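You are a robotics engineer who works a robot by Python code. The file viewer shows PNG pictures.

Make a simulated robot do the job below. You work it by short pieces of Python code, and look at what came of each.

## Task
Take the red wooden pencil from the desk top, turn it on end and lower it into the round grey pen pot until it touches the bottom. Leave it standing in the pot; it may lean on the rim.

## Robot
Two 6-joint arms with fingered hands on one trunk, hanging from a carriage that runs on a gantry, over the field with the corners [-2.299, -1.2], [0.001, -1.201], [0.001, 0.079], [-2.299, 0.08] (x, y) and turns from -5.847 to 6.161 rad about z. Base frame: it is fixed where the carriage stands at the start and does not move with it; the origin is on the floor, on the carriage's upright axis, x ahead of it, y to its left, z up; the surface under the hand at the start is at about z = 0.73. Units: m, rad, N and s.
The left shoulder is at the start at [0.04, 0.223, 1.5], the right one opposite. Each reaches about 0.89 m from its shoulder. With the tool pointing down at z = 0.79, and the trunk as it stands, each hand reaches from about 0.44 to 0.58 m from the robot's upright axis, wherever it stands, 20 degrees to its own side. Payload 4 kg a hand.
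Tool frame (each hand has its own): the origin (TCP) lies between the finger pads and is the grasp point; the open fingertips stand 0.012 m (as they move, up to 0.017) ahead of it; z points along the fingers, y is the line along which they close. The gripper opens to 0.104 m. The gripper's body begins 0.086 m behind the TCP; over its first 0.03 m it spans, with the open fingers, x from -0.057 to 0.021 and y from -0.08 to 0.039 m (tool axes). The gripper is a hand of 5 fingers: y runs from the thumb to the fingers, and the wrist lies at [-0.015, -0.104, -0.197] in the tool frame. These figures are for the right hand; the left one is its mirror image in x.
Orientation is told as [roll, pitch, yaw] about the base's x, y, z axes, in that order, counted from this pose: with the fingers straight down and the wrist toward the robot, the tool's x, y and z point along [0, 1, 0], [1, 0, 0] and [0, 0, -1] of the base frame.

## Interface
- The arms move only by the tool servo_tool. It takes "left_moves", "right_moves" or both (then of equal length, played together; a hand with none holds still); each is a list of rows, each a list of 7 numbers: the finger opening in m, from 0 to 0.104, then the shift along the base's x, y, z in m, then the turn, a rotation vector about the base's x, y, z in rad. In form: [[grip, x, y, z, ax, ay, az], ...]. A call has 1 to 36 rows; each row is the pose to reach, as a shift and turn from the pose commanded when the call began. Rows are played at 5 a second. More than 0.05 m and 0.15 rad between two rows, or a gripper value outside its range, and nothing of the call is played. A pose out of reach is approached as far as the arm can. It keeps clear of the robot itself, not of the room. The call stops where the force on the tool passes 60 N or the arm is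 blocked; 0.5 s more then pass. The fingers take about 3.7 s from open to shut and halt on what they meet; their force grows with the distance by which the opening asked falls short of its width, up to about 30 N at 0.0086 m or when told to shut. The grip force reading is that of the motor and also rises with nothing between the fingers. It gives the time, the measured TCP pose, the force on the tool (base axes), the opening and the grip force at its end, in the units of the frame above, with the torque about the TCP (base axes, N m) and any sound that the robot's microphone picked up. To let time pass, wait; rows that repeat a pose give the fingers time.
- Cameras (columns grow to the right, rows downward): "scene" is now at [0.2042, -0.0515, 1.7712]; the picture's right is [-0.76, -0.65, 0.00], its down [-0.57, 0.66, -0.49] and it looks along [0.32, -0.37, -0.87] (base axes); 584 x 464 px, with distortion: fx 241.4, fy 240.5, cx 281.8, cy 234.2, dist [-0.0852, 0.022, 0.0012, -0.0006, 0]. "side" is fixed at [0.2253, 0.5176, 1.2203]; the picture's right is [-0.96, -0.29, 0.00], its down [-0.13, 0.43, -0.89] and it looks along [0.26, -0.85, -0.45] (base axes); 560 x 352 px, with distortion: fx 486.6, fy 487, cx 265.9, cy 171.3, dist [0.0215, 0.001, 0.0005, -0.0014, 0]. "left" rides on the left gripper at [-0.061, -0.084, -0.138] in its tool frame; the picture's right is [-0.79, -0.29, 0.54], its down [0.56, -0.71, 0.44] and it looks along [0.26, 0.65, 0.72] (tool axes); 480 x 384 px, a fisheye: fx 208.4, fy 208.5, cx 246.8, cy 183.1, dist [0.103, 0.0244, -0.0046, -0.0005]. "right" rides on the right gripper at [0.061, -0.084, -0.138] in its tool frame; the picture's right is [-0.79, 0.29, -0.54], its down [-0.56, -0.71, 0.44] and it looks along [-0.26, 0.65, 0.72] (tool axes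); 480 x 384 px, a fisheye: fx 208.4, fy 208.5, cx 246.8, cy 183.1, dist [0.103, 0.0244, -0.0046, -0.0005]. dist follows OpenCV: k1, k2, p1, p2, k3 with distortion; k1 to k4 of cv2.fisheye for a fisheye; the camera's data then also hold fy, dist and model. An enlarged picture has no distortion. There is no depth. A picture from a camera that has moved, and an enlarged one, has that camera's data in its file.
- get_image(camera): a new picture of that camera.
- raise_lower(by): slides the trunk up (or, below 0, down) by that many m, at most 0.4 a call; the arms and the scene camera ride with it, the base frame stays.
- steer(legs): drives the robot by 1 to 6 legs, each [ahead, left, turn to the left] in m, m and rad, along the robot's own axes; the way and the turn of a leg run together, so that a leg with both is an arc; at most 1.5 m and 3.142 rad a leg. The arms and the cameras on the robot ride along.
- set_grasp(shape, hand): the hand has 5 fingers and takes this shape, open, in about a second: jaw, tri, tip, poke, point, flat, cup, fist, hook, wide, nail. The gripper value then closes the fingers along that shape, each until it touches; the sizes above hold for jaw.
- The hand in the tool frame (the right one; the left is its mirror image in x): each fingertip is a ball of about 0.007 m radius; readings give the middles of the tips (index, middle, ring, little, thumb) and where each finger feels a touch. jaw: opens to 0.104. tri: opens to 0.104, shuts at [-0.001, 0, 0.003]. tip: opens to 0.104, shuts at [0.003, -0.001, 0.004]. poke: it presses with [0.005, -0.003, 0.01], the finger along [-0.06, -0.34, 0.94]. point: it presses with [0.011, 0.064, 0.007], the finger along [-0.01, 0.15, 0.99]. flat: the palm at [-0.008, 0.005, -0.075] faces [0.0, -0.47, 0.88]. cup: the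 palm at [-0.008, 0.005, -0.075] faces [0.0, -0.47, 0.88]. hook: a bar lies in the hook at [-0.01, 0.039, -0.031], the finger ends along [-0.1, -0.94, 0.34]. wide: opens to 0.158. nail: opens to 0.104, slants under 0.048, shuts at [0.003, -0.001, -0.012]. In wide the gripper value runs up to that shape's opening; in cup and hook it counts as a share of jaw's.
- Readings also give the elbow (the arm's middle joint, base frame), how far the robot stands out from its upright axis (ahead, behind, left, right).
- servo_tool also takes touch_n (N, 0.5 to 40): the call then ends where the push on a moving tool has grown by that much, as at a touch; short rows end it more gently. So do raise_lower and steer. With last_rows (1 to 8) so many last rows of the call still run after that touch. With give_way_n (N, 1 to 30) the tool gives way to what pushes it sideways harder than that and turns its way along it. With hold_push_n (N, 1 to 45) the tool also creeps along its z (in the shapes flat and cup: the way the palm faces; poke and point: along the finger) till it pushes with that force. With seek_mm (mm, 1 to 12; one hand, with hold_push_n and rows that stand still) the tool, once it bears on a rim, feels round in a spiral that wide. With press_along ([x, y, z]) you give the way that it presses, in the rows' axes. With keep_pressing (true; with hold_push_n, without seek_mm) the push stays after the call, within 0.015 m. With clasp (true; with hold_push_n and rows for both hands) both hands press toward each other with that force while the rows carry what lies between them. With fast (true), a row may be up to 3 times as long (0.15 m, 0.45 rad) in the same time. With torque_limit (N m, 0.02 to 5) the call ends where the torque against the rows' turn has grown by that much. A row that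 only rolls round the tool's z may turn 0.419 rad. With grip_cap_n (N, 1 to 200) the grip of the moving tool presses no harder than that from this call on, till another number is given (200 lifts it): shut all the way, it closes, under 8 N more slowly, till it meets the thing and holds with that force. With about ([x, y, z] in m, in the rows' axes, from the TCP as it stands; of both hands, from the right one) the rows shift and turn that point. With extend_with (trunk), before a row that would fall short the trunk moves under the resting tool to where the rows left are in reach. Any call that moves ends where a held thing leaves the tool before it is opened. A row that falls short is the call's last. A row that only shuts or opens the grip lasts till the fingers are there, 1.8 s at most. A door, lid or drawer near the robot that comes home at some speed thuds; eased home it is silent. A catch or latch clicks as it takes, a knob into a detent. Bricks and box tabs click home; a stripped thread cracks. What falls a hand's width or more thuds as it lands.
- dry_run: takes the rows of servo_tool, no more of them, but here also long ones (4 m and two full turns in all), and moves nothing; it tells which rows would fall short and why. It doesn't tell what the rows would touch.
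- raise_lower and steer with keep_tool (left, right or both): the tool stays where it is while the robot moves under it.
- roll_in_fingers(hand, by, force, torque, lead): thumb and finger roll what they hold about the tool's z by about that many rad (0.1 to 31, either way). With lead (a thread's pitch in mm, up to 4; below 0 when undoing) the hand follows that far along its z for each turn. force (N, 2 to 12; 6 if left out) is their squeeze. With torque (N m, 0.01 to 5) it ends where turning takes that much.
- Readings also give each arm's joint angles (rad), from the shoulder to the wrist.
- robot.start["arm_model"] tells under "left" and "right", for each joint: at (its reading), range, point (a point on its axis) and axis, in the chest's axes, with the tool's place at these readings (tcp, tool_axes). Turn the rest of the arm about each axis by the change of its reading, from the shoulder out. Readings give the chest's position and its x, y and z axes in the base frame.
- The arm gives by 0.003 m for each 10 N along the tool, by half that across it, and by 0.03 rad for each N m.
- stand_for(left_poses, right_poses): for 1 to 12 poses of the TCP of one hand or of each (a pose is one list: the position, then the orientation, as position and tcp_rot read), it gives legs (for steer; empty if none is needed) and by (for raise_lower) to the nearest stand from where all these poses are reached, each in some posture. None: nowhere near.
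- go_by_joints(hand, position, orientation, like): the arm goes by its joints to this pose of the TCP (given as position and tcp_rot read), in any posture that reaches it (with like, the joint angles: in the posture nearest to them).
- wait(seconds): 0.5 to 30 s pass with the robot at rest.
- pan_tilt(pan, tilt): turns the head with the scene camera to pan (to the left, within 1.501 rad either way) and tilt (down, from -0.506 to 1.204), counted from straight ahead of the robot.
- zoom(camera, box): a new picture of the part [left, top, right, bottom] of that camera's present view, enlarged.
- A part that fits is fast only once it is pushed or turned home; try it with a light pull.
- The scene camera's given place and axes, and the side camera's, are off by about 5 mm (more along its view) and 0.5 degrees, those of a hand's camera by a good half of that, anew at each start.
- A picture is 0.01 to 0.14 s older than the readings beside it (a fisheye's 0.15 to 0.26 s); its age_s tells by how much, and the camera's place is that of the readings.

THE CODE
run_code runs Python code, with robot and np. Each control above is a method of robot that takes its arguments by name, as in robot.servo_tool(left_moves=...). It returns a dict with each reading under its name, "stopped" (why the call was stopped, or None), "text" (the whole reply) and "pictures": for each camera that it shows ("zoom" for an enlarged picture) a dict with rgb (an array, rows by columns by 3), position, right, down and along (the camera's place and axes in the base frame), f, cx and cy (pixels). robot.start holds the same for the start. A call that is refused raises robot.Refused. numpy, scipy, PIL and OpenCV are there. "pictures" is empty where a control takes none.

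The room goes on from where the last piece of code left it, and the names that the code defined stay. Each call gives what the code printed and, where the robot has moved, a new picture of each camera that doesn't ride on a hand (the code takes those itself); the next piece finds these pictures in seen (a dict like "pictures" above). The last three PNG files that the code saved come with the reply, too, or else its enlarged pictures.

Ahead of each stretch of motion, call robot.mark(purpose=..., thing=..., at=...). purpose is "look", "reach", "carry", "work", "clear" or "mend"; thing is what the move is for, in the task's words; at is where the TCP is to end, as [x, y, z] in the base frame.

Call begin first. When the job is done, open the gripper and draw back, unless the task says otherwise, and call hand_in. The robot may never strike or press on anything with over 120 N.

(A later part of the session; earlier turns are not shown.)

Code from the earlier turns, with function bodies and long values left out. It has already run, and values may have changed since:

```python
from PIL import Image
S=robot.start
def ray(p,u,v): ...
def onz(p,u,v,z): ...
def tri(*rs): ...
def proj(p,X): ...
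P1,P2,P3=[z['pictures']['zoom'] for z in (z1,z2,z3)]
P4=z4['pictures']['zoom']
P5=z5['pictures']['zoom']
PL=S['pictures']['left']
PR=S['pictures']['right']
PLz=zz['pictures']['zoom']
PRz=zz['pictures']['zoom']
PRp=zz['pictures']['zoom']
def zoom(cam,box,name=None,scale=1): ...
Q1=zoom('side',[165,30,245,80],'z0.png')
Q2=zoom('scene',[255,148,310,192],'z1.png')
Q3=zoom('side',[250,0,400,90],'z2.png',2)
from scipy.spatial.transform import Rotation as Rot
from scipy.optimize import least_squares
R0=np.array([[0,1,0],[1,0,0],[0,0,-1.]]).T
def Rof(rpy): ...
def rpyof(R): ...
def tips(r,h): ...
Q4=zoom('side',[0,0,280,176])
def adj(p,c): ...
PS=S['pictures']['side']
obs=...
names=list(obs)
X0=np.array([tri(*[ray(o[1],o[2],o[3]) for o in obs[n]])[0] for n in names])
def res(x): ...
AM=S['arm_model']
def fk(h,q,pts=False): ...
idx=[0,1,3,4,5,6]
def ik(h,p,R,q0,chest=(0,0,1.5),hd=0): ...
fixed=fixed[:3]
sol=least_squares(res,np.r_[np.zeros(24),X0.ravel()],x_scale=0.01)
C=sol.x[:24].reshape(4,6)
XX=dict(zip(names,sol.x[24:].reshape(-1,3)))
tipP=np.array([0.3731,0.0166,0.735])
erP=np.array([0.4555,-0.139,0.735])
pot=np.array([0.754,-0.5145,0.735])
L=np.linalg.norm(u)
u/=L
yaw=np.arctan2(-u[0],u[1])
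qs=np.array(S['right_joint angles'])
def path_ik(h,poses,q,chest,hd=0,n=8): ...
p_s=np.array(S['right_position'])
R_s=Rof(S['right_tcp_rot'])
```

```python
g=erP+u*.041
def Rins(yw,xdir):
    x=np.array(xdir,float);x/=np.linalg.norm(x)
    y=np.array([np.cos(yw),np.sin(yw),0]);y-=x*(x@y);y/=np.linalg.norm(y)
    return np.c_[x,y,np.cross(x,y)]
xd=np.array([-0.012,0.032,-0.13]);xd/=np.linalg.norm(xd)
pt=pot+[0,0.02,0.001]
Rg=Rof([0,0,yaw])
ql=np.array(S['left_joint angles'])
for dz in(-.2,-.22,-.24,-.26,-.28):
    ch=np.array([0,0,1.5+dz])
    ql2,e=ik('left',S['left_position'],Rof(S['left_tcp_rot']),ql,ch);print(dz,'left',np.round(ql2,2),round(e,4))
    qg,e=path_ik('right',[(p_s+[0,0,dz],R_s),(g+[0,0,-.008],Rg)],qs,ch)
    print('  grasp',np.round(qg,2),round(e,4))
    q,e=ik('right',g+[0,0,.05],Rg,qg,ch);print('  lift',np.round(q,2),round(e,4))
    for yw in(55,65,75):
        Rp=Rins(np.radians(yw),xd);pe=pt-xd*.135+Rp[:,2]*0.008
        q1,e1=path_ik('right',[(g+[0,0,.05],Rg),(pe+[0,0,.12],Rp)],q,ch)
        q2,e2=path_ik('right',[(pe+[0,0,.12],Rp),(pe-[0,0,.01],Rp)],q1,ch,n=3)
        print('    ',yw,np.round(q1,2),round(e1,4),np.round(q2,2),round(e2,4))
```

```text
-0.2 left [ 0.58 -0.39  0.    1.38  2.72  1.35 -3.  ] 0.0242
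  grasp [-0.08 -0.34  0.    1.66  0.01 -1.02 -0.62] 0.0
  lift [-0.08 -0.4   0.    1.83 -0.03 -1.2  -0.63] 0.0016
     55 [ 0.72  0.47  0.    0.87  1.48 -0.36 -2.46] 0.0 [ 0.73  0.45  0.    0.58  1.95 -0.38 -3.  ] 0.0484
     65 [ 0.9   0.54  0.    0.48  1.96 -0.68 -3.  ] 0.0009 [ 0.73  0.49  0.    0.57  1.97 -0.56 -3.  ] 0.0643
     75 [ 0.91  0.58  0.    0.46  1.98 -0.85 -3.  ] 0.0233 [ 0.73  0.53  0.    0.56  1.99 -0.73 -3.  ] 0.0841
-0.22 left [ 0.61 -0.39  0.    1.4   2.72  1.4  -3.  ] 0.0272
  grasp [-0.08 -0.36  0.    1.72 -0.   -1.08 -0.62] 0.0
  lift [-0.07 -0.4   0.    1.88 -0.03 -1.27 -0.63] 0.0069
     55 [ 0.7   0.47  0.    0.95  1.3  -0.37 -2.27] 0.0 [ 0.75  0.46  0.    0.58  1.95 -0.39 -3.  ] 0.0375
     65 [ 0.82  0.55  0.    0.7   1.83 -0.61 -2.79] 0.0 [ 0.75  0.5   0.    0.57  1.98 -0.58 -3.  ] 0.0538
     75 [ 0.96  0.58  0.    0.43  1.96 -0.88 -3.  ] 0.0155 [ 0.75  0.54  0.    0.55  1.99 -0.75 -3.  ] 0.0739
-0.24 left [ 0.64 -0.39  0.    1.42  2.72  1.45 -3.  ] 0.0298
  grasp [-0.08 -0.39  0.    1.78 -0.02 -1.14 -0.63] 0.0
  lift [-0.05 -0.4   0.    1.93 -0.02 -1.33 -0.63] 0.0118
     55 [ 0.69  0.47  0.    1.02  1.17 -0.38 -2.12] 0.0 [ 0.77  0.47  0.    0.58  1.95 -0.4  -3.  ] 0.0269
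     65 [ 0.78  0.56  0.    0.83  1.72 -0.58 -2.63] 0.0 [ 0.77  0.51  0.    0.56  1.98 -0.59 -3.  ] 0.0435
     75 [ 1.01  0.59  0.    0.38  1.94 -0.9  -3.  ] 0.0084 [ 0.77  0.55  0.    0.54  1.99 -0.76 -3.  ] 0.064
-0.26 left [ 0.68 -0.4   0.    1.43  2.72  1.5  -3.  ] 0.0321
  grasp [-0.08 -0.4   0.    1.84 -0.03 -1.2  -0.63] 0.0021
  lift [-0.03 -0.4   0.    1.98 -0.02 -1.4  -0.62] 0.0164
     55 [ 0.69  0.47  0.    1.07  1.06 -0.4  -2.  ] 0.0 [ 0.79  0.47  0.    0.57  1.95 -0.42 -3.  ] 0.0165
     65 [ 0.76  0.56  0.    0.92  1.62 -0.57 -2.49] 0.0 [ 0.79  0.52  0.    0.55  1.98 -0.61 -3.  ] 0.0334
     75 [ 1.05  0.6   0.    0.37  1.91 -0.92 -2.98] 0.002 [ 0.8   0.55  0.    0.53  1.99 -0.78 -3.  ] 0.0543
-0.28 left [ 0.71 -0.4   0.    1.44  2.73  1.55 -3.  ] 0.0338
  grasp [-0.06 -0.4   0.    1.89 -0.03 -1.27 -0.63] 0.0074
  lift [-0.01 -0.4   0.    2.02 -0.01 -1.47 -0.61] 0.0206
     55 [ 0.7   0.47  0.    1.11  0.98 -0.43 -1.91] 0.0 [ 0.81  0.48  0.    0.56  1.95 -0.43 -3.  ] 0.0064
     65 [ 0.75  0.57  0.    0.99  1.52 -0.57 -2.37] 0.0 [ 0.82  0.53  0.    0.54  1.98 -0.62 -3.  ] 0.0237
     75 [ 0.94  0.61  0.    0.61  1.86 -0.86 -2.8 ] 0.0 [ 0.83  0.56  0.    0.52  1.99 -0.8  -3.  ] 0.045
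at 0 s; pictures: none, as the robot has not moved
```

```python
def rowto(p0,Ra,p,Rb,grip): return [float(grip),*map(float,np.array(p)-p0),*map(float,Rot.from_matrix(Rb@Ra.T).as_rotvec())]
def seg(pa,Ra,pb,Rb,n):
    rv=Rot.from_matrix(Rb@Ra.T).as_rotvec()
    return [(pa+(pb-pa)*s,Rot.from_rotvec(rv*s).as_matrix()@Ra) for s in np.linspace(0,1,n+1)[1:]]
for dz1,hov in((-.17,.16),):
  for yw in (55,60):
    Rp=Rins(np.radians(yw),xd);pe=pt-xd*.135+Rp[:,2]*0.008
    up=np.array([0,0,-dz1])
    W=seg(p_s,R_s,g+[0,0,.08]+up,Rg,2)+[(g+[0,0,-.008]+up,Rg),(g+[0,0,.03]+up,Rg)]+seg(g+[0,0,.03]+up,Rg,pe+[0,0,hov]+up,Rp,6)+[(pe+[0,0,hov-.03]+up,Rp)]
    print(yw,robot.dry_run(right_moves=[rowto(p_s,R_s,p,R,.1) for p,R in W])['text'])
# left park
def segdist(a,b,c,d):
    s=np.linspace(0,1,25)[:,None];A=a+(b-a)*s;v=d-c
    t=np.clip((A-c)@v/(v@v),0,1)[:,None];return np.linalg.norm(A-(c+t*v),axis=1).min()
cam=PS['position'];out=[]
for q1 in np.arange(0,1.3,.1):
  for q2 in(-.27,-.15,0):
    for q4 in np.arange(.9,2.3,.1):
      for q6 in(.78,1.1):
        q=ql.copy();q[[0,1,3,5]]=q1,q2,q4,q6
        p,R,P=fk('left',q,True)
        T=p+np.array(S['left_fingertips'])@R.T
        zmin=T[:,2].min()+1.17-.01;xmax=T[:,0].max()+.015
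        if zmin<.89 or xmax>.73 or P[3][2]+1.17<.85: continue
        cl=[]
        for dz,tz in((-.17,.9),(-.33,.78)):
            o=np.array([0,0,1.5+dz]);tg=np.array([.754,-.514,tz])
            cl.append(min(segdist(a+o,b+o,cam,tg) for a,b in((P[1],P[3]),(P[3],P[5]),(P[5],p))))
        out.append((np.linalg.norm(q-ql),q1,q2,q4,q6,*p,zmin,xmax,*cl))
out=np.array(sorted(out));np.set_printoptions(linewidth=200,precision=3)
print(out[:10]);print(out[(out[:,-1]>.08)&(out[:,-2]>.08)][:8])
```

```text
55 right hand would fall short: row 2, 3, 4, 5 (row 2: the arm would meet the robot's body; short by 0.075 m and 0.105 rad; another posture of the arm reaches the last pose; with extend_with the robot looks for a place from which the rows are in reach)
right fingertips at the last pose, as now bent (base frame): [[0.808, -0.485, 1.162], [0.812, -0.489, 1.182], [0.81, -0.492, 1.203], [0.796, -0.491, 1.23], [0.739, -0.58, 1.156]]
60 right hand would fall short: row 2, 3, 4, 5 (row 2: the arm would meet the robot's body; short by 0.075 m and 0.105 rad; another posture of the arm reaches the last pose; with extend_with the robot looks for a place from which the rows are in reach)
right fingertips at the last pose, as now bent (base frame): [[0.805, -0.481, 1.163], [0.808, -0.486, 1.183], [0.806, -0.489, 1.204], [0.791, -0.489, 1.23], [0.744, -0.582, 1.155]]
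[[ 1.057  1.    -0.27   1.8    0.78   0.691  0.087  0.193  1.296  0.72   0.1    0.058]
 [ 1.077  1.2   -0.27   1.7    0.78   0.677  0.075  0.289  1.391  0.701  0.137  0.057]
 [ 1.079  0.3   -0.27   1.9    0.78   0.658  0.101 -0.224  0.895  0.717  0.064  0.022]
 [ 1.083  0.8   -0.27   1.9    0.78   0.689  0.101  0.1    1.204  0.724  0.102  0.055]
 [ 1.084  1.2   -0.15   1.7    0.78   0.691  0.134  0.284  1.385  0.714  0.117  0.029]
 [ 1.104  1.1   -0.27   1.8    0.78   0.668  0.087  0.257  1.36   0.692  0.114  0.059]
 [ 1.109  0.4   -0.27   1.9    1.1    0.652  0.1   -0.227  0.901  0.718  0.08   0.006]
 [ 1.111  1.1   -0.15   1.8    0.78   0.68   0.142  0.251  1.353  0.703  0.091  0.031]
 [ 1.111  1.2    0.     1.7    0.78   0.698  0.211  0.281  1.382  0.721  0.1    0.006]
 [ 1.112  0.9   -0.27   1.9    0.78   0.676  0.101  0.164  1.267  0.705  0.099  0.06 ]]
[[ 1.361  0.7   -0.27   2.2    0.78   0.602  0.14   0.143  1.247  0.626  0.117  0.082]
 [ 1.377  0.8   -0.27   2.2    0.78   0.585  0.14   0.199  1.303  0.603  0.109  0.083]
 [ 1.399  0.9   -0.27   2.2    0.78   0.563  0.14   0.252  1.357  0.586  0.099  0.081]
 [ 1.399  0.7   -0.27   2.2    1.1    0.618  0.136  0.075  1.183  0.66   0.117  0.082]
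 [ 1.414  0.8   -0.27   2.2    1.1    0.608  0.136  0.132  1.239  0.644  0.109  0.083]
 [ 1.435  0.9   -0.27   2.2    1.1    0.592  0.136  0.188  1.294  0.623  0.099  0.081]]
at 0 s; pictures: scene, side
```

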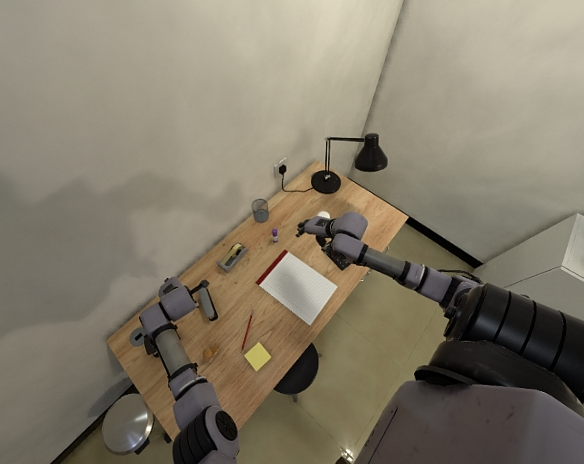

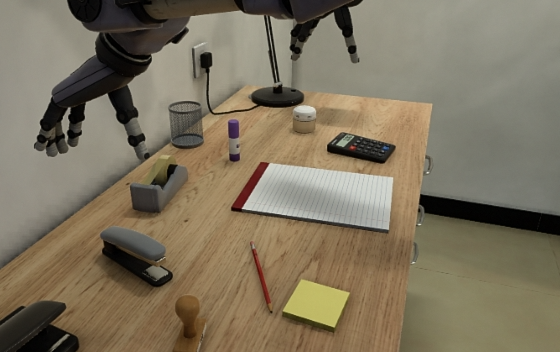

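```python
rg=np.array(AM['right']['range'])
for th,dy in((20,-.05),(28,-.08),(28,-.14),(35,-.14),(35,-.2),(42,-.25)):
  for dz in(-.12,-.16,-.2):
    hd=np.radians(th);ch=np.array([0,dy,1.5+dz])
    qg,e=ik('right',g+[0,0,-.008],Rg,[0,0,0,1.5,0,-.9,0],ch,hd)
    qh,eh=ik('right',g+[0,0,.08],Rg,qg,ch,hd)
    print(th,dy,dz,'grasp',np.round(qg,2),round(e,4),'hover',np.round(qh,2))
    for yw in(60,):
        Rp=Rins(np.radians(yw),xd);pe=pt-xd*.135+Rp[:,2]*0.008
        q1,e1=path_ik('right',[(g+[0,0,.08],Rg),(pe+[0,0,.12],Rp)],qh,ch,hd,n=6)
        q2,e2=path_ik('right',[(pe+[0,0,.12],Rp),(pe-[0,0,.01],Rp)],q1,ch,hd,n=3)
        print('        ',yw,np.round(q1,2),round(e1,4),np.round(q2,2),round(e2,4))
Rp=Rins(np.radians(60),xd);pe=pt-xd*.135+Rp[:,2]*0.008
r=robot.stand_for(right_poses=[[*map(float,p),*map(float,rpyof(R))] for p,R in((g+[0,0,.08],Rg),(g+[0,0,-.008],Rg),(pe+[0,0,.12],Rp),(pe-[0,0,.01],Rp))]);print(r['text'])
```

```text
20 -0.05 -0.12 grasp [-0.2  -0.15  0.    1.51 -0.02 -0.67 -0.2 ] 0.0 hover [-0.25 -0.2   0.    1.85 -0.05 -0.95 -0.23]
         60 [ 0.24  0.67  0.    0.77  0.01  0.42 -0.68] 0.0241 [ 0.48  0.52  0.    0.18 -0.06  0.73 -0.82] 0.049
20 -0.05 -0.16 grasp [-0.23 -0.17  0.    1.67 -0.03 -0.8  -0.21] 0.0 hover [-0.25 -0.23  0.    1.97 -0.07 -1.08 -0.26]
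         60 [ 0.14  0.74  0.    1.01  0.15  0.26 -0.73] 0.0178 [ 0.51  0.55  0.    0.17 -0.11  0.75 -0.77] 0.0252
20 -0.05 -0.2 grasp [-0.25 -0.19  0.    1.82 -0.05 -0.93 -0.23] 0.0 hover [-0.24 -0.26  0.    2.09 -0.09 -1.21 -0.28]
         60 [ 0.03  1.08  0.    1.12 -2.86 -0.2   2.63] 0.0123 [ 0.13  0.81  0.    0.83 -2.86 -0.39  2.38] 0.0486
28 -0.08 -0.12 grasp [-0.26 -0.12  0.    1.53 -0.13 -0.63  0.01] 0.0 hover [-0.31 -0.16  0.    1.88 -0.12 -0.92 -0.06]
         60 [-0.08  1.    0.    0.87 -2.64 -0.44  2.42] 0.0 [ 0.15  0.77  0.    0.48 -2.86 -0.63  2.39] 0.0438
28 -0.08 -0.16 grasp [-0.29 -0.14  0.    1.7  -0.12 -0.76 -0.02] 0.0 hover [-0.31 -0.19  0.    2.01 -0.13 -1.04 -0.09]
         60 [-0.19  1.11  0.    0.99 -2.38 -0.4   2.29] 0.0 [ 0.11  0.83  0.    0.57 -2.86 -0.59  2.44] 0.0233
28 -0.08 -0.2 grasp [-0.31 -0.16  0.    1.85 -0.12 -0.89 -0.05] 0.0 hover [-0.3  -0.22  0.    2.13 -0.14 -1.18 -0.12]
         60 [-0.32  1.22  0.    1.08 -2.08 -0.4   2.14] 0.0 [ 0.06  0.89  0.    0.67 -2.86 -0.54  2.5 ] 0.0049
28 -0.14 -0.12 grasp [-0.18 -0.24  0.    1.43 -0.29 -0.61  0.06] 0.0 hover [-0.23 -0.32  0.    1.77 -0.27 -0.89 -0.08]
         60 [-0.09  0.94  0.    1.   -2.42 -0.35  2.13] 0.0 [ 0.18  0.7   0.    0.51 -2.86 -0.61  2.3 ] 0.0264
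28 -0.14 -0.16 grasp [-0.21 -0.27  0.    1.6  -0.27 -0.74 -0.01] 0.0 hover [-0.23 -0.37  0.    1.9  -0.28 -1.01 -0.14]
         60 [-0.17  1.03  0.    1.11 -2.14 -0.33  1.95] 0.0 [ 0.14  0.76  0.    0.63 -2.86 -0.54  2.36] 0.0064
28 -0.14 -0.2 grasp [-0.23 -0.31  0.    1.75 -0.26 -0.87 -0.07] 0.0 hover [-0.21 -0.4   0.    2.02 -0.28 -1.14 -0.19]
         60 [-0.26  1.12  0.    1.21 -1.84 -0.34  1.76] 0.0 [ 0.04  0.84  0.    0.82 -2.72 -0.44  2.31] 0.0
35 -0.14 -0.12 grasp [-0.25 -0.16  0.    1.49 -0.31 -0.61  0.23] 0.0 hover [-0.3  -0.22  0.    1.84 -0.26 -0.89  0.08]
         60 [-0.36  1.05  0.    1.   -2.01 -0.52  1.98] 0.0 [ 0.18  0.76  0.    0.28 -2.86 -0.78  2.41] 0.0085
35 -0.14 -0.16 grasp [-0.28 -0.18  0.    1.66 -0.28 -0.74  0.16] 0.0 hover [-0.3  -0.26  0.    1.97 -0.26 -1.01  0.03]
         60 [-0.51  1.17  0.    1.13 -1.72 -0.57  1.84] 0.0 [-0.02  0.84  0.    0.59 -2.64 -0.63  2.32] 0.0
35 -0.14 -0.2 grasp [-0.3  -0.21  0.    1.81 -0.26 -0.86  0.1 ] 0.0 hover [-0.28 -0.3   0.    2.09 -0.27 -1.14 -0.03]
         60 [-0.8   1.41  0.    1.25 -1.35 -0.74  1.79] 0.0057 [-0.19  0.92  0.    0.81 -2.36 -0.55  2.17] 0.0
35 -0.2 -0.12 grasp [-0.15 -0.26  0.    1.36 -0.47 -0.59  0.31] 0.0 hover [-0.2  -0.35  0.    1.72 -0.4  -0.86  0.1 ]
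         60 [-0.3   0.96  0.    1.11 -1.86 -0.47  1.69] 0.0 [ 0.13  0.7   0.    0.45 -2.74 -0.68  2.25] 0.0
35 -0.2 -0.16 grasp [-0.18 -0.3   0.    1.54 -0.42 -0.72  0.2 ] 0.0 hover [-0.21 -0.4   0.    1.85 -0.4  -0.98  0.02]
         60 [-0.41  1.06  0.    1.24 -1.59 -0.5   1.53] 0.0 [-0.05  0.78  0.    0.75 -2.46 -0.55  2.09] 0.0
35 -0.2 -0.2 grasp [-0.2  -0.34  0.    1.69 -0.4  -0.84  0.11] 0.0 hover [-0.18 -0.4   0.    1.96 -0.36 -1.11 -0.04]
         60 [-0.56  1.22  0.    1.36 -1.32 -0.6   1.44] 0.0 [-0.17  0.85  0.    0.94 -2.2  -0.49  1.92] 0.0
42 -0.25 -0.12 grasp [-0.12 -0.24  0.    1.31 -0.6  -0.6   0.53] 0.0 hover [-0.17 -0.34  0.    1.67 -0.5  -0.86  0.28]
         60 [-0.48  0.98  0.    1.22 -1.52 -0.63  1.48] 0.0 [-0.07  0.71  0.    0.62 -2.36 -0.67  2.02] 0.0
42 -0.25 -0.16 grasp [-0.15 -0.28  0.    1.49 -0.53 -0.72  0.4 ] 0.0 hover [-0.18 -0.38  0.    1.8  -0.49 -0.97  0.19]
         60 [-0.63  1.13  0.    1.36 -1.28 -0.73  1.4 ] 0.0 [-0.22  0.78  0.    0.85 -2.09 -0.6   1.84] 0.0
42 -0.25 -0.2 grasp [-0.17 -0.33  0.    1.64 -0.5  -0.84  0.3 ] 0.0 hover [-0.15 -0.4   0.    1.92 -0.46 -1.1   0.12]
         60 [-0.99  1.47  0.    1.49 -0.97 -1.    1.52] 0.0045 [-0.34  0.86  0.    1.03 -1.83 -0.59  1.66] 0.0
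legs: [[0.0, 0.0, 0.262]]
by: -0.5
at 0 s; pictures: scene, side
```

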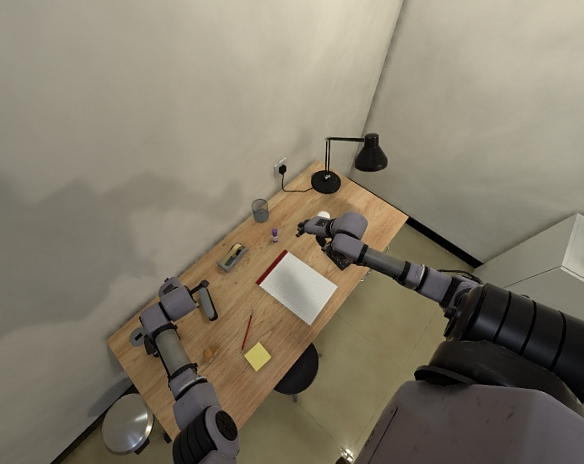

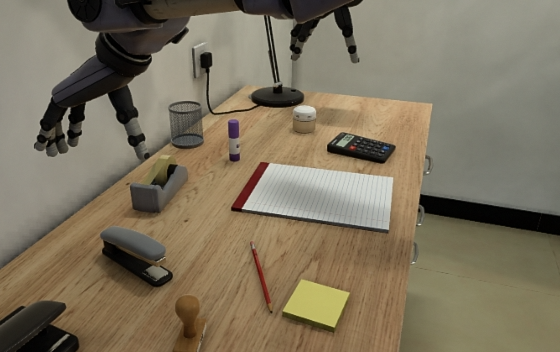

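```python
pl_s=np.array(S['left_position']);Rl_s=Rof(S['left_tcp_rot'])
Rp=Rins(np.radians(62),xd);pe=pt-xd*.135+Rp[:,2]*0.008
Rm=Rot.from_rotvec(Rot.from_matrix(Rp@Rg.T).as_rotvec()*.5).as_matrix()@Rg
pm=np.array([0.56,-0.32,0.96])
W=seg(p_s,R_s,g+[0,0,.07],Rg,4)+[(g+[0,0,.03],Rg),(g+[0,0,-.015],Rg),(g+[0,0,.03],Rg)]+seg(g+[0,0,.03],Rg,pm,Rm,4)
print(robot.dry_run(right_moves=[rowto(p_s,R_s,p,R,.1) for p,R in W])['text'])
q=qs
for p,R in W:
    q,e=ik('right',p,R,q);print(p,np.round(q,2),round(e,4))
for dz in np.linspace(0,-.34,5):
    q,e=ik('right',pm,Rm,q,(0,0,1.5+dz));print(dz,np.round(q,2),round(e,4))
W2=seg(pm,Rm,pe+[0,0,.125],Rp,5)+seg(pe+[0,0,.125],Rp,pe-[0,0,.01],Rp,3)
for p,R in W2:
    q,e=ik('right',p,R,q,(0,0,1.16));print(p,np.round(q,2),round(e,4))
print(robot.dry_run(right_moves=[rowto(p_s,R_s,p,R,.1) for p,R in [(pm,Rm),(pm+[0,0,.17],Rm),(pm+[0,0,.34],Rm)]+[(p+[0,0,.34],R) for p,R in W2]])['text'])
rl=np.array(AM['left']['range'])
for yw in(10,25,40):
  for ro in(-15,0,15):
    Rl=Rof(np.radians([ro,-10,yw]));q=ql;s=''
    q,e=path_ik('left',[(pl_s,Rl_s),(np.array([.63,.28,.95]),Rl)],q,(0,0,1.5),n=4);s+=str(np.round(q,2))+'%.3f'%e
    for dz in(-.11,-.22,-.34):
        q,e=ik('left',[.63,.28,.95],Rl,q,(0,0,1.5+dz))
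    print(yw,ro,s,np.round(q,2),round(e,3))
```

```text
right hand would fall short: row 4, 5, 7 (row 4: the arm would meet the robot's body; short by 0.029 m and 0.035 rad; another posture of the arm reaches the last pose; with extend_with the robot looks for a place from which the rows are in reach)
right fingertips at the last pose, as now bent (base frame): [[0.599, -0.276, 0.962], [0.61, -0.289, 0.974], [0.617, -0.302, 0.99], [0.615, -0.314, 1.018], [0.518, -0.36, 0.948]]
[ 0.407 -0.349  0.945] [-0.24  0.31  0.    1.82  0.34 -0.92 -0.06] 0.0
[ 0.417 -0.267  0.898] [-0.17  0.06  0.    1.68  0.25 -0.89 -0.31] 0.0
[ 0.426 -0.185  0.852] [-0.09 -0.11  0.    1.46  0.18 -0.78 -0.5 ] 0.0
[ 0.436 -0.103  0.805] [ 0.03 -0.24  0.    1.15  0.14 -0.62 -0.64] 0.0
[ 0.436 -0.103  0.765] [ 0.12 -0.21  0.    0.9   0.22 -0.46 -0.7 ] 0.0
[ 0.436 -0.103  0.72 ] [ 0.37 -0.16  0.    0.38  0.65 -0.21 -1.08] 0.0
[ 0.436 -0.103  0.765] [ 0.12 -0.21  0.    0.9   0.22 -0.46 -0.7 ] 0.0
[ 0.467 -0.157  0.814] [ 0.04 -0.16  0.    1.16  0.18 -0.53 -0.76] 0.0
[ 0.498 -0.211  0.863] [ 0.02 -0.09  0.    1.33  0.2  -0.56 -0.85] 0.0
[ 0.529 -0.266  0.911] [ 0.01 -0.    0.    1.44  0.25 -0.55 -0.95] 0.0
[ 0.56 -0.32  0.96] [ 0.03  0.11  0.    1.5   0.34 -0.51 -1.06] 0.0
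0.0 [ 0.03  0.11  0.    1.5   0.34 -0.51 -1.06] 0.0
-0.085 [ 0.02  0.13  0.    1.77  0.26 -0.75 -0.93] 0.0
-0.17 [ 0.07  0.17  0.    1.98  0.24 -1.   -0.84] 0.0
-0.255 [ 0.18  0.2   0.    2.13  0.25 -1.25 -0.77] 0.0
-0.34 [ 0.36  0.24  0.    2.22  0.29 -1.51 -0.71] 0.0
[ 0.603 -0.362  0.966] [ 0.37  0.37  0.    2.08  0.37 -1.28 -0.79] 0.0
[ 0.645 -0.404  0.972] [ 0.41  0.46  0.    1.92  0.46 -1.05 -0.92] 0.0
[ 0.688 -0.446  0.978] [ 0.47  0.5   0.    1.72  0.57 -0.85 -1.13] 0.0
[ 0.73  -0.488  0.984] [ 0.58  0.53  0.    1.49  0.78 -0.68 -1.45] 0.0
[ 0.773 -0.53   0.99 ] [ 0.75  0.56  0.    1.17  1.15 -0.58 -1.97] 0.0
[ 0.773 -0.53   0.945] [ 0.73  0.55  0.    1.09  1.29 -0.53 -2.14] 0.0
[ 0.773 -0.53   0.9  ] [ 0.73  0.54  0.    0.97  1.5  -0.51 -2.38] 0.0
[ 0.773 -0.53   0.855] [ 0.78  0.53  0.    0.75  1.78 -0.53 -2.74] 0.0
every row is in reach
right fingertips at the last pose, as now bent (base frame): [[0.803, -0.48, 1.193], [0.806, -0.485, 1.214], [0.805, -0.488, 1.235], [0.789, -0.489, 1.261], [0.746, -0.582, 1.185]]
10 -15 [ 0.33  0.11  0.    1.06  2.86  0.47 -2.56]0.101 [ 0.62  0.03  0.    1.88  2.86  1.65 -2.9 ] 0.132
10 0 [ 0.36  0.11  0.    1.12  2.86  0.66 -2.76]0.048 [ 0.65  0.08  0.    1.83  2.86  1.67 -3.  ] 0.078
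10 15 [ 0.37  0.11  0.    1.15  2.8   0.77 -2.88]0.000 [ 0.63  0.13  0.    1.82  2.86  1.63 -3.  ] 0.059
25 -15 [ 0.32  0.14  0.    1.14  2.86  0.59 -2.4 ]0.051 [ 0.61  0.08  0.    1.89  2.86  1.66 -2.71] 0.083
25 0 [ 0.37  0.14  0.    1.16  2.86  0.79 -2.58]0.003 [ 0.67  0.13  0.    1.82  2.86  1.73 -2.87] 0.03
25 15 [ 0.44  0.03  0.    1.09  2.52  0.93 -2.55]0.000 [ 0.7   0.09  0.    1.77  2.72  1.74 -3.  ] 0.014
40 -15 [ 0.32  0.15  0.    1.19  2.86  0.74 -2.23]0.003 [ 0.62  0.14  0.    1.88  2.86  1.7  -2.52] 0.035
40 0 [ 0.42  0.06  0.    1.13  2.6   0.94 -2.27]0.000 [ 0.7   0.12  0.    1.8   2.76  1.79 -2.71] 0.0
40 15 [ 0.56 -0.03  0.    0.92  2.32  1.08 -2.25]0.000 [ 0.75 -0.03  0.    1.7   2.41  1.81 -2.92] 0.0
at 0 s; pictures: scene, side
```

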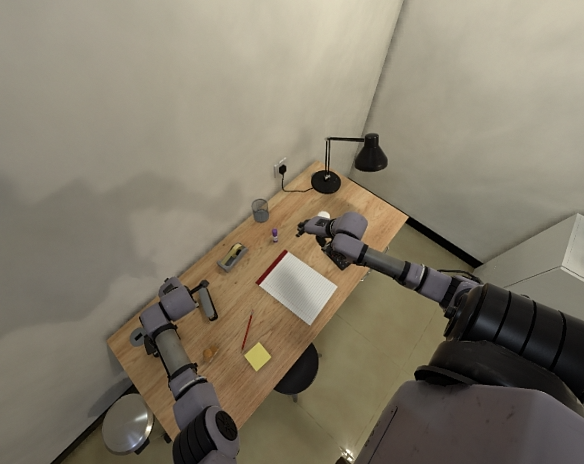

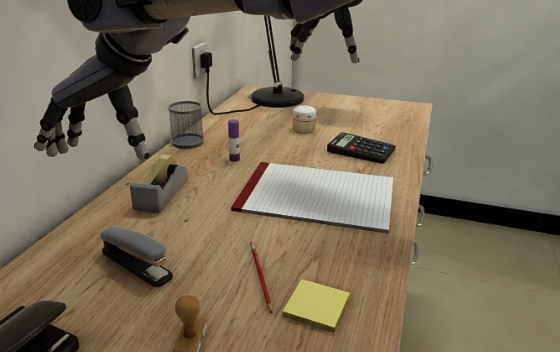

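```python
def emu(W,th,dz):
    Rz=Rot.from_euler('z',-th).as_matrix()
    return [(Rz@p-[0,0,dz],Rz@R) for p,R in W]
for th in(14,18,22,26):
  hd=np.radians(th)
  for dz1 in(-.08,-.14):
    W=[(g+[0,0,.07],Rg),(g+[0,0,.03],Rg),(g+[0,0,-.015],Rg)]
    t=robot.dry_run(right_moves=[rowto(p_s,R_s,p,R,.1) for p,R in emu(W,hd,dz1)])['text'].split('\n')[0]
    qh,_=ik('right',*W[0],[0,0,0,1.5,0,-.9,0],(0,0,1.5+dz1),hd)
    print(th,dz1,np.round(qh,2),t[:130])
  for dz2 in(-.30,-.34):
   for yw in(62,72):
    Rp=Rins(np.radians(yw),xd);pe=pt-xd*.135+Rp[:,2]*0.008
    q=qh;m6=9;me=0
    for p,R in seg(*W[1],pe+[0,0,dz1-dz2+.015],Rp,10):
        q,e=ik('right',p,R,q,(0,0,1.5+dz1),hd);m6=min(m6,-q[5]);me=max(me,e)
    q2,e2=ik('right',pe-[0,0,.01],Rp,q,(0,0,1.5+dz2),hd)
    print('      ',dz2,yw,np.round(q,2),round(m6,2),round(me,4),np.round(q2,2),round(e2,4))
```

```text
14 -0.08 [-0.21 -0.11  0.    1.67  0.09 -0.84 -0.34] every row is in reach
14 -0.14 [-0.23 -0.14  0.    1.88  0.06 -1.03 -0.33] every row is in reach
       -0.3 62 [ 0.36  0.9   0.    0.97  2.33 -0.36 -2.85] 0.12 0.0 [ 0.42  0.86  0.    0.84  2.42 -0.44 -3.  ] 0.0012
       -0.3 72 [ 0.51  0.9   0.    0.7   2.4  -0.72 -3.  ] 0.14 0.0059 [ 0.51  0.88  0.    0.67  2.38 -0.71 -3.  ] 0.0174
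       -0.34 62 [ 0.3   0.95  0.    1.16  2.06 -0.26 -2.48] 0.14 0.0 [ 0.33  0.92  0.    1.05  2.25 -0.32 -2.73] 0.0
       -0.34 72 [ 0.44  0.96  0.    0.87  2.4  -0.63 -2.89] 0.14 0.0 [ 0.5   0.91  0.    0.73  2.42 -0.71 -2.99] 0.0
18 -0.08 [-0.26 -0.06  0.    1.7   0.09 -0.81 -0.25] every row is in reach
18 -0.14 [-0.28 -0.07  0.    1.92  0.07 -1.   -0.23] every row is in reach
       -0.3 62 [ 0.26  0.8   0.    0.78 -0.24  0.46 -0.34] -0.46 0.0086 [ 0.32  0.75  0.    0.65 -0.25  0.54 -0.4 ] 0.0
       -0.3 72 [ 0.48  0.79  0.    0.37 -0.45  0.89 -0.29] -0.89 0.001 [ 0.64  0.75  0.    0.09 -0.51  1.02 -0.4 ] 0.0049
       -0.34 62 [ 0.19  0.87  0.    0.93 -0.22  0.36 -0.26] -0.36 0.0071 [ 0.23  0.83  0.    0.84 -0.23  0.42 -0.31] 0.0
       -0.34 72 [ 0.34  0.86  0.    0.65 -0.4   0.74 -0.18] -0.74 0.0039 [ 0.41  0.82  0.    0.5  -0.42  0.82 -0.24] 0.0
22 -0.08 [-0.31 -0.    0.    1.73  0.09 -0.78 -0.15] every row is in reach
22 -0.14 [-0.34 -0.    0.    1.95  0.07 -0.97 -0.13] every row is in reach
       -0.3 62 [-0.04  1.15  0.    0.96 -2.86 -0.38  2.74] 0.15 0.0175 [-0.03  1.1   0.    0.92 -2.86 -0.41  2.69] 0.025
       -0.3 72 [-0.11  1.19  0.    0.94 -2.86 -0.57  2.8 ] 0.11 0.0389 [-0.1   1.15  0.    0.92 -2.86 -0.58  2.75] 0.0479
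       -0.34 62 [-0.07  1.24  0.    1.01 -2.86 -0.35  2.82] 0.21 0.0065 [-0.05  1.19  0.    0.98 -2.86 -0.37  2.77] 0.0132
       -0.34 72 [-0.13  1.27  0.    0.96 -2.86 -0.56  2.87] 0.15 0.0256 [-0.12  1.22  0.    0.95 -2.86 -0.57  2.83] 0.0338
26 -0.08 [-0.37  0.05  0.    1.76  0.07 -0.75 -0.03] every row is in reach
26 -0.14 [-0.4   0.07  0.    1.98  0.07 -0.93 -0.01] every row is in reach
       -0.3 62 [-0.12  1.2   0.    0.84 -2.79 -0.49  2.76] 0.31 0.0 [-0.06  1.14  0.    0.79 -2.86 -0.51  2.75] 0.0046
       -0.3 72 [-0.14  1.21  0.    0.79 -2.86 -0.69  2.84] 0.24 0.0182 [-0.13  1.17  0.    0.77 -2.86 -0.69  2.8 ] 0.0277
       -0.34 62 [-0.27  1.33  0.    0.92 -2.51 -0.47  2.66] 0.4 0.0 [-0.17  1.25  0.    0.88 -2.69 -0.48  2.73] 0.0
       -0.34 72 [-0.15  1.28  0.    0.8  -2.86 -0.69  2.91] 0.3 0.0041 [-0.14  1.24  0.    0.79 -2.86 -0.69  2.87] 0.0128
at 0 s; pictures: scene, side
```

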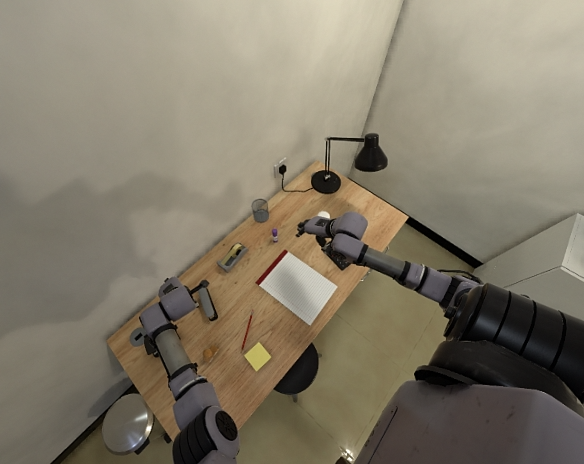

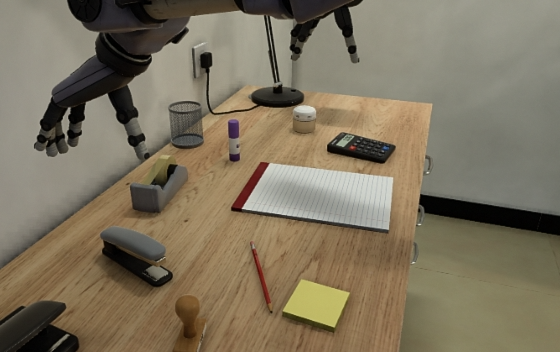

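```python
xd=np.array([0.008,0.040,-0.129]);xd/=np.linalg.norm(xd);print('tilt',np.degrees(np.arccos(-xd[2])))
pt=pot+[0.002,0.018,0.001]
glue=np.array([.6034,-.4545,.826])
for th,dz in((22,-.2),(25,-.2),(25,-.23),(28,-.2),(28,-.23)):
  hd=np.radians(th);ch=(0,0,1.5+dz)
  for yw in(5,):
    Rp=Rins(np.radians(yw),xd);pe=pt-xd*.135+Rp[:,2]*0.008
    W=[(g+[0,0,.07],Rg),(g+[0,0,-.015],Rg),(g+[0,0,.03],Rg)]
    W+=seg(*W[2],pe+[0,0,.125],Rp,6)+seg(pe+[0,0,.125],Rp,pe-[0,0,.01],Rp,2)
    q=[0,0,0,1.5,0,-.9,0];Qs=[];me=0
    for p,R in W:
        q,e=ik('right',p,R,q,ch,hd);Qs.append(q);me=max(me,e)
    Qs=np.array(Qs)
    t=robot.dry_run(right_moves=[rowto(p_s,R_s,p,R,.1) for p,R in emu(W,hd,dz)])['text'].split('\n')[0]
    print(th,dz,yw,'q6max',Qs[:,5].max().round(2),Qs[-3].round(2),Qs[-1].round(2),round(me,4),t[:100])
print('pe',pe,'cam',pe+Rp@[.061,-.084,-.138],'knuckle',pe+Rp@[0,.05,-.04],'wrist',pe+Rp@[-.015,-.104,-.197])
hd=np.radians(26);Rz=Rot.from_euler('z',hd).as_matrix();o=np.array([0,0,1.28])
for q1 in(.45,.54):
  for q4 in(1.3,1.45,1.6,1.75,1.9):
    q=ql.copy();q[[0,3]]=q1,q4;p,R,P=fk('left',q,True)
    T=(p+np.array(S['left_fingertips'])@R.T)@Rz.T+o;P=P@Rz.T+o;p=Rz@p+o
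    print(q1,q4,p,T[:,2].min().round(3),T[:,0].max().round(3),[round(min(segdist(a,b,cam,np.array(tg)) for a,b in((P[1],P[3]),(P[3],P[5]),(P[5],p))),3) for tg in(g,pot,pot+[0,0,.12])])
print(onz(adj(P5,C[1]),125,355,0.76),onz(adj(P5,C[1]),102,337,0.75),tri(ray(PL,215,285),ray(PS,30,320))[0])
print('tape top',tri(ray(adj(PS,C[0]),167,156),ray(adj(P5,C[1]),292,163)))
```

```text
tilt 17.547905701498628
22 -0.2 5 q6max -0.61 [ 0.37  0.67  0.    0.93 -0.83 -0.82  0.28] [ 0.68  0.59  0.    0.03 -1.79 -0.61  1.24] 0.0037 right hand would fall short: row 11 (row 11: joint 3 at its end (1 is at the shoulder); short by 0.0
25 -0.2 5 q6max -0.61 [ 0.26  0.75  0.    0.99 -0.75 -0.86  0.31] [ 0.58  0.63  0.    0.13 -1.64 -0.61  1.17] 0.0 every row is in reach
25 -0.23 5 q6max -0.66 [ 0.25  0.78  0.    1.09 -0.66 -0.92  0.23] [ 0.42  0.64  0.    0.48 -1.26 -0.66  0.81] 0.0 every row is in reach
28 -0.2 5 q6max -0.63 [ 0.15  0.83  0.    1.04 -0.66 -0.91  0.37] [ 0.44  0.66  0.    0.28 -1.44 -0.63  1.06] 0.0 every row is in reach
28 -0.23 5 q6max -0.69 [ 0.12  0.88  0.    1.14 -0.57 -0.97  0.31] [ 0.32  0.68  0.    0.55 -1.14 -0.69  0.79] 0.0 every row is in reach
pe [ 0.749 -0.544  0.862] cam [ 0.657 -0.4    0.838] knuckle [ 0.795 -0.503  0.878] wrist [ 0.628 -0.367  0.925]
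0.45 1.3 [0.601 0.324 0.866] 0.844 0.654 [np.float64(0.004), np.float64(0.076), np.float64(0.108)]
0.45 1.45 [0.609 0.346 0.937] 0.908 0.658 [np.float64(0.02), np.float64(0.047), np.float64(0.077)]
0.45 1.6 [0.607 0.364 1.009] 0.973 0.651 [np.float64(0.039), np.float64(0.018), np.float64(0.044)]
0.45 1.75 [0.594 0.379 1.081] 1.039 0.633 [np.float64(0.058), np.float64(0.012), np.float64(0.011)]
0.45 1.9 [0.571 0.389 1.152] 1.105 0.603 [np.float64(0.077), np.float64(0.043), np.float64(0.023)]
0.54 1.3 [0.632 0.34  0.925] 0.899 0.683 [np.float64(0.022), np.float64(0.048), np.float64(0.078)]
0.54 1.45 [0.635 0.358 0.997] 0.964 0.681 [np.float64(0.037), np.float64(0.022), np.float64(0.049)]
0.54 1.6 [0.626 0.374 1.07 ] 1.03 0.668 [np.float64(0.053), np.float64(0.005), np.float64(0.02)]
0.54 1.75 [0.608 0.386 1.142] 1.096 0.643 [np.float64(0.07), np.float64(0.032), np.float64(0.01)]
0.54 1.9 [0.579 0.393 1.21 ] 1.16 0.607 [np.float64(0.086), np.float64(0.058), np.float64(0.04)]
[0.657 0.241 0.76 ] [0.73  0.256 0.75 ] [0.646 0.163 0.785]
tape top (array([ 0.691, -0.291,  0.799]), [0.0014264259820090859, 0.0014264259820088146])
at 0 s; pictures: scene, side
```

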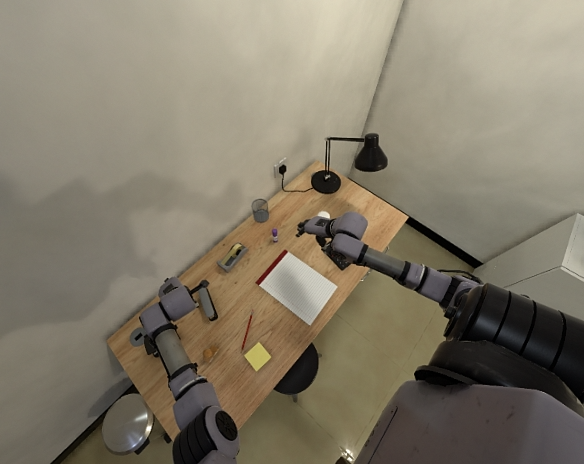

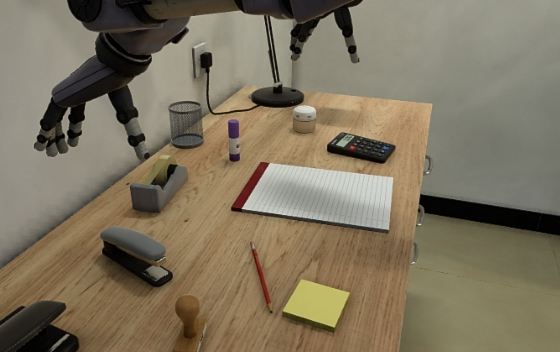

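```python
robot.mark(purpose='reach',thing='red wooden pencil',at=[float(g[0]),float(g[1]),0.745])
r=robot.steer(legs=[[0,0,0.487]]);print(r['stopped'])
r=robot.set_grasp(shape='nail',hand='right');print(r['text'])
```

```text
None
clock: 2.8
left_position: [0.5524, 0.2861, 0.9475]
left_tcp_rot: [0.001, 0.0, 0.489]
left_ft_force: [-0.2, 0.1, 0.2]
left_moment: [-0.01, 0.02, 0.02]
left_gripper_width: 0.1036
left_gripper_force: 0.1
left_shape: jaw
left_fingertips: [[-0.0113, 0.058, 0.0031], [0.0105, 0.0589, 0.0036], [0.0312, 0.0598, 0.0005], [0.055, 0.0554, -0.0188], [0.0007, -0.0592, 0.002]]
left_joint angles: [0.541, -0.272, 0.0, 0.848, 2.751, 0.778, -2.883]
left_elbow: [0.1472, 0.2271, 1.2313]
right_position: [0.5536, -0.1947, 0.9919]
right_tcp_rot: [0.0, 0.0, 0.487]
right_ft_force: [0.3, 0.1, -0.2]
right_moment: [0.0, 0.05, 0.0]
right_gripper_width: 0.0997
right_gripper_force: 0.1
right_shape: nail
right_fingertips: [[0.0108, 0.0585, 0.0032], [-0.0099, -0.0033, -0.0463], [-0.0262, -0.0068, -0.0524], [-0.0422, -0.0096, -0.0571], [0.0005, -0.0595, 0.0025]]
right_joint angles: [-0.339, 0.632, 0.0, 1.892, 0.443, -0.862, 0.248]
right_elbow: [0.1786, -0.3901, 1.2267]
trunk travel left (down, up): [-0.673, 0.127]
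robot x, y, heading: [-0.0014, -0.0004, 0.491]
stands out: [0.699, 0.094, 0.291, 0.499]
chest position: [-0.0, -0.0011, 1.5003]
chest axes: [[0.8832, 0.469, 0.0], [-0.469, 0.8832, 0.0], [0.0, 0.0, 1.0]]
head pan, tilt: [-0.862, 1.054]
at 3 s; pictures: scene, side
```

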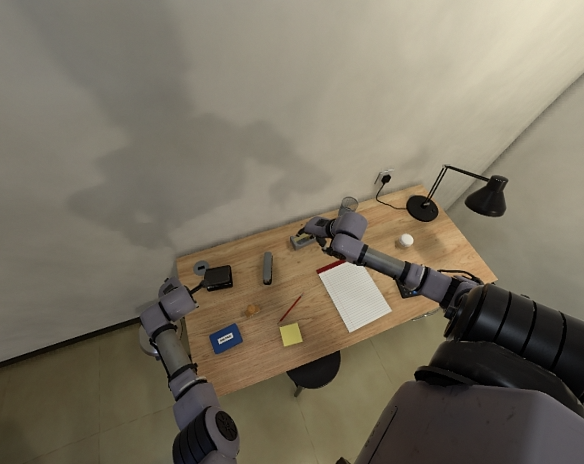

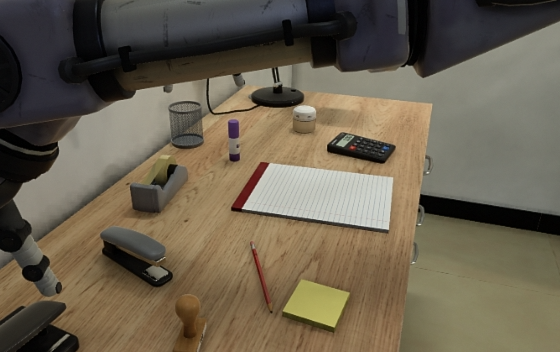

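```python
def pose(r,h): return np.array(r[h+'_position']),Rof(r[h+'_tcp_rot'])
def smooth(n): 
    t=np.linspace(0,1,n+1)[1:];return t*t*(3-2*t)
pr,Rr=pose(r,'right');pl,Rl=pose(r,'left')
Rc=np.array(r['chest axes']).T;oc=np.array(r['chest position'])
qL=ql.copy();qL[[0,1,3,5]]=0.34,-0.2,1.42,0.38
n=13;p0,R0l=fk('left',ql);LM=[];RM=[]
hov=np.array([g[0],g[1],1.02])
for i,s in enumerate(smooth(n)):
    p,R,P=fk('left',ql+(qL-ql)*s,True)
    LM.append(rowto(Rc@p0,Rc@R0l,Rc@p,Rc@R,0.1036))
    RM.append(rowto(pr,Rr,pr+(hov-pr)*s,Rr,max(0.02,0.1-0.08*(i+1)/(n-1))))
o=oc-[0,0,.24]
T=(p+np.array(S['left_fingertips'])@R.T)@Rc.T+o;P=P@Rc.T+o;p=Rc@p+o
print(T,P[[3,5]],[round(min(segdist(a,b,cam,np.array(tg)) for a,b in((P[1],P[3]),(P[3],P[5]),(P[5],p))),3) for tg in(g,pot,pot+[0,0,.12])])
print(robot.dry_run(left_moves=LM,right_moves=RM)['text'])
```

```text
[[0.629 0.405 0.934]
 [0.619 0.424 0.933]
 [0.607 0.442 0.935]
 [0.58  0.454 0.945]
 [0.551 0.367 0.855]] [[0.087 0.22  0.952]
 [0.396 0.298 0.97 ]] [np.float64(0.053), np.float64(0.131), np.float64(0.162)]
every row is in reach
left fingertips at the last pose, as now bent (base frame): [[0.629, 0.406, 1.174], [0.62, 0.425, 1.173], [0.607, 0.442, 1.175], [0.581, 0.455, 1.184], [0.552, 0.367, 1.095]]
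right fingertips at the last pose, as now bent (base frame): [[0.482, -0.066, 1.017], [0.438, -0.114, 1.066], [0.442, -0.13, 1.073], [0.446, -0.145, 1.078], [0.384, -0.131, 1.018]]
at 3 s; pictures: scene, side
```

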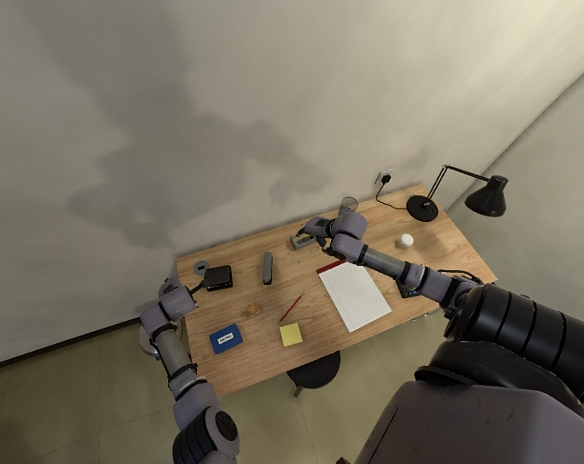

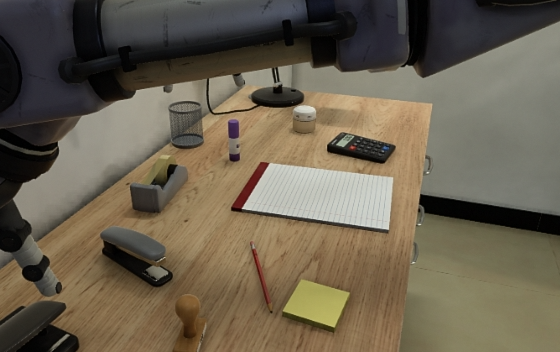

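```python
robot.mark(purpose='reach',thing='red wooden pencil',at=[float(g[0]),float(g[1]),0.78])
r=robot.servo_tool(left_moves=LM,right_moves=RM);print(r['stopped'],r['left_position'],r['right_position'])
if r['stopped'] is None and tips(r,'left')[:,2].min()>1.07 and r['right_position'][2]>1.01:
    r=robot.raise_lower(by=-0.24)
print(r['text'])
H=robot.get_image(camera='right')['pictures']['right']
Image.fromarray(H['rgb']).resize((960,768),Image.LANCZOS).save('h.png')
```

```text
None [0.5876, 0.3891, 1.1363] [0.4356, -0.1036, 1.0196]
clock: 9.4
left_position: [0.5876, 0.3912, 0.8976]
left_tcp_rot: [-0.081, -0.738, 0.599]
left_ft_force: [-0.2, -0.3, 0.0]
left_moment: [0.01, 0.03, 0.03]
left_gripper_width: 0.1036
left_gripper_force: 0.1
left_shape: jaw
left_fingertips: [[-0.0113, 0.058, 0.0031], [0.0105, 0.0589, 0.0036], [0.0312, 0.0598, 0.0005], [0.055, 0.0554, -0.0188], [0.0007, -0.0592, 0.002]]
left_joint angles: [0.342, -0.201, 0.0, 1.421, 2.752, 0.386, -2.885]
left_elbow: [0.087, 0.221, 0.9525]
right_position: [0.4358, -0.104, 0.7817]
right_tcp_rot: [0.0, 0.001, 0.489]
right_ft_force: [-0.6, 0.9, 0.1]
right_moment: [0.02, 0.0, 0.0]
right_gripper_width: 0.019
right_gripper_force: 0.0
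right_shape: nail
right_fingertips: [[0.0066, 0.0157, -0.0121], [-0.0104, -0.0042, -0.0472], [-0.0262, -0.0069, -0.0557], [-0.0415, -0.0095, -0.0614], [0.0008, -0.0187, -0.013]]
right_joint angles: [-0.449, 0.143, 0.0, 2.231, 0.072, -1.133, 0.096]
right_elbow: [0.0551, -0.2772, 0.9402]
trunk travel left (down, up): [-0.433, 0.367]
robot x, y, heading: [-0.0014, -0.0004, 0.491]
stands out: [0.756, 0.141, 0.288, 0.358]
chest position: [0.0007, 0.0006, 1.2605]
chest axes: [[0.8832, 0.469, 0.0], [-0.469, 0.8832, 0.0], [0.0, 0.0, 1.0]]
head pan, tilt: [-0.862, 1.054]
at 9 s; pictures: scene, side, h.png
```

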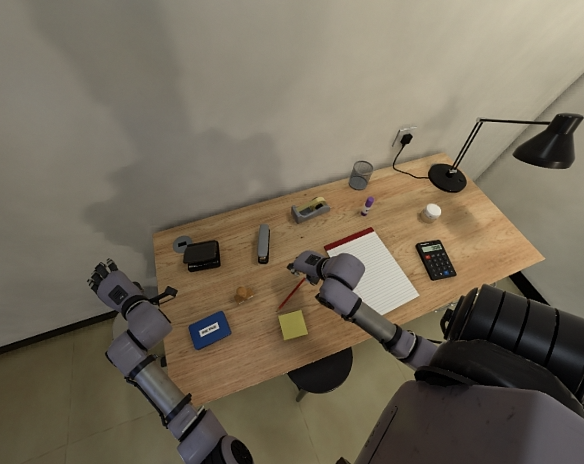

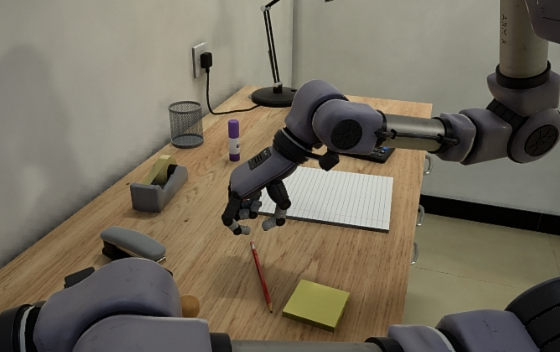

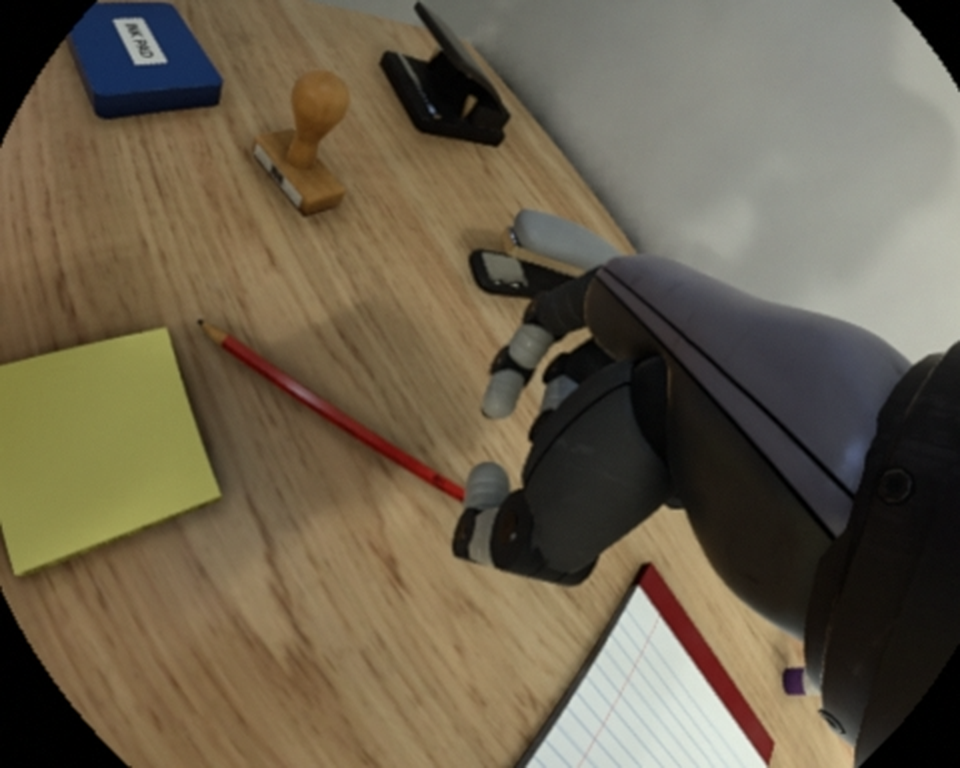

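```python
from PIL import ImageDraw
def overlay(p,pts,name,scale=2,col=(0,255,0)):
    im=Image.fromarray(p['rgb']);im=im.resize((im.width*scale,im.height*scale),Image.LANCZOS);d=ImageDraw.Draw(im)
    for a,b in (proj(p,np.array(pts))+.5)*scale: d.ellipse([a-2,b-2,a+2,b+2],fill=col)
    im.save(name)
def redmask(p):
    a=p['rgb'].astype(float);return (a[...,0]>50)&(a[...,0]>2.3*a[...,1])&(a[...,0]>2.3*a[...,2])
line=[erP+u*s for s in np.linspace(0,L,9)]
Hz=zoom('right',[85,130,275,290]);overlay(adj(Hz,np.zeros(6)),line+list(tips(r,'right')[[0,4]]),'z0.png')
Sz=zoom('side',[205,195,315,320]);overlay(adj(Sz,C[0]),line+list(tips(r,'right')[[0,4]]),'z1.png')
pr,Rr=pose(r,'right')
for nm,p in(('hand',Hz),('side',adj(Sz,C[0]))):
  vv,uu=np.nonzero(redmask(p))
  for z in(.733,.735,.737):
    X=np.array([onz(p,a,b,z) for a,b in zip(uu[::3],vv[::3])]);Xt=(X-pr)@Rr
    k=np.abs(Xt[:,1])<.015;print(nm,z,np.polyfit(Xt[k,0],Xt[k,1],1)*[1,1000],Xt[k,0].min(),Xt[k,0].max())
```

```text
hand 0.733 [ 0.012 -1.403] -0.016659784665846642 0.12065796669484512
hand 0.735 [ 0.012 -2.301] -0.015813160136707236 0.12001766375933166
hand 0.737 [ 0.012 -3.199] -0.014966535607567857 0.11937736082381818
side 0.733 [0.012 0.69 ] -0.19173967445302145 0.11497879253928063
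side 0.735 [0.012 1.091] -0.1883102216256669 0.11715621655273271
side 0.737 [0.012 1.492] -0.18488076879831242 0.11933364056618484
at 9 s; pictures: z0.png, z1.png
```

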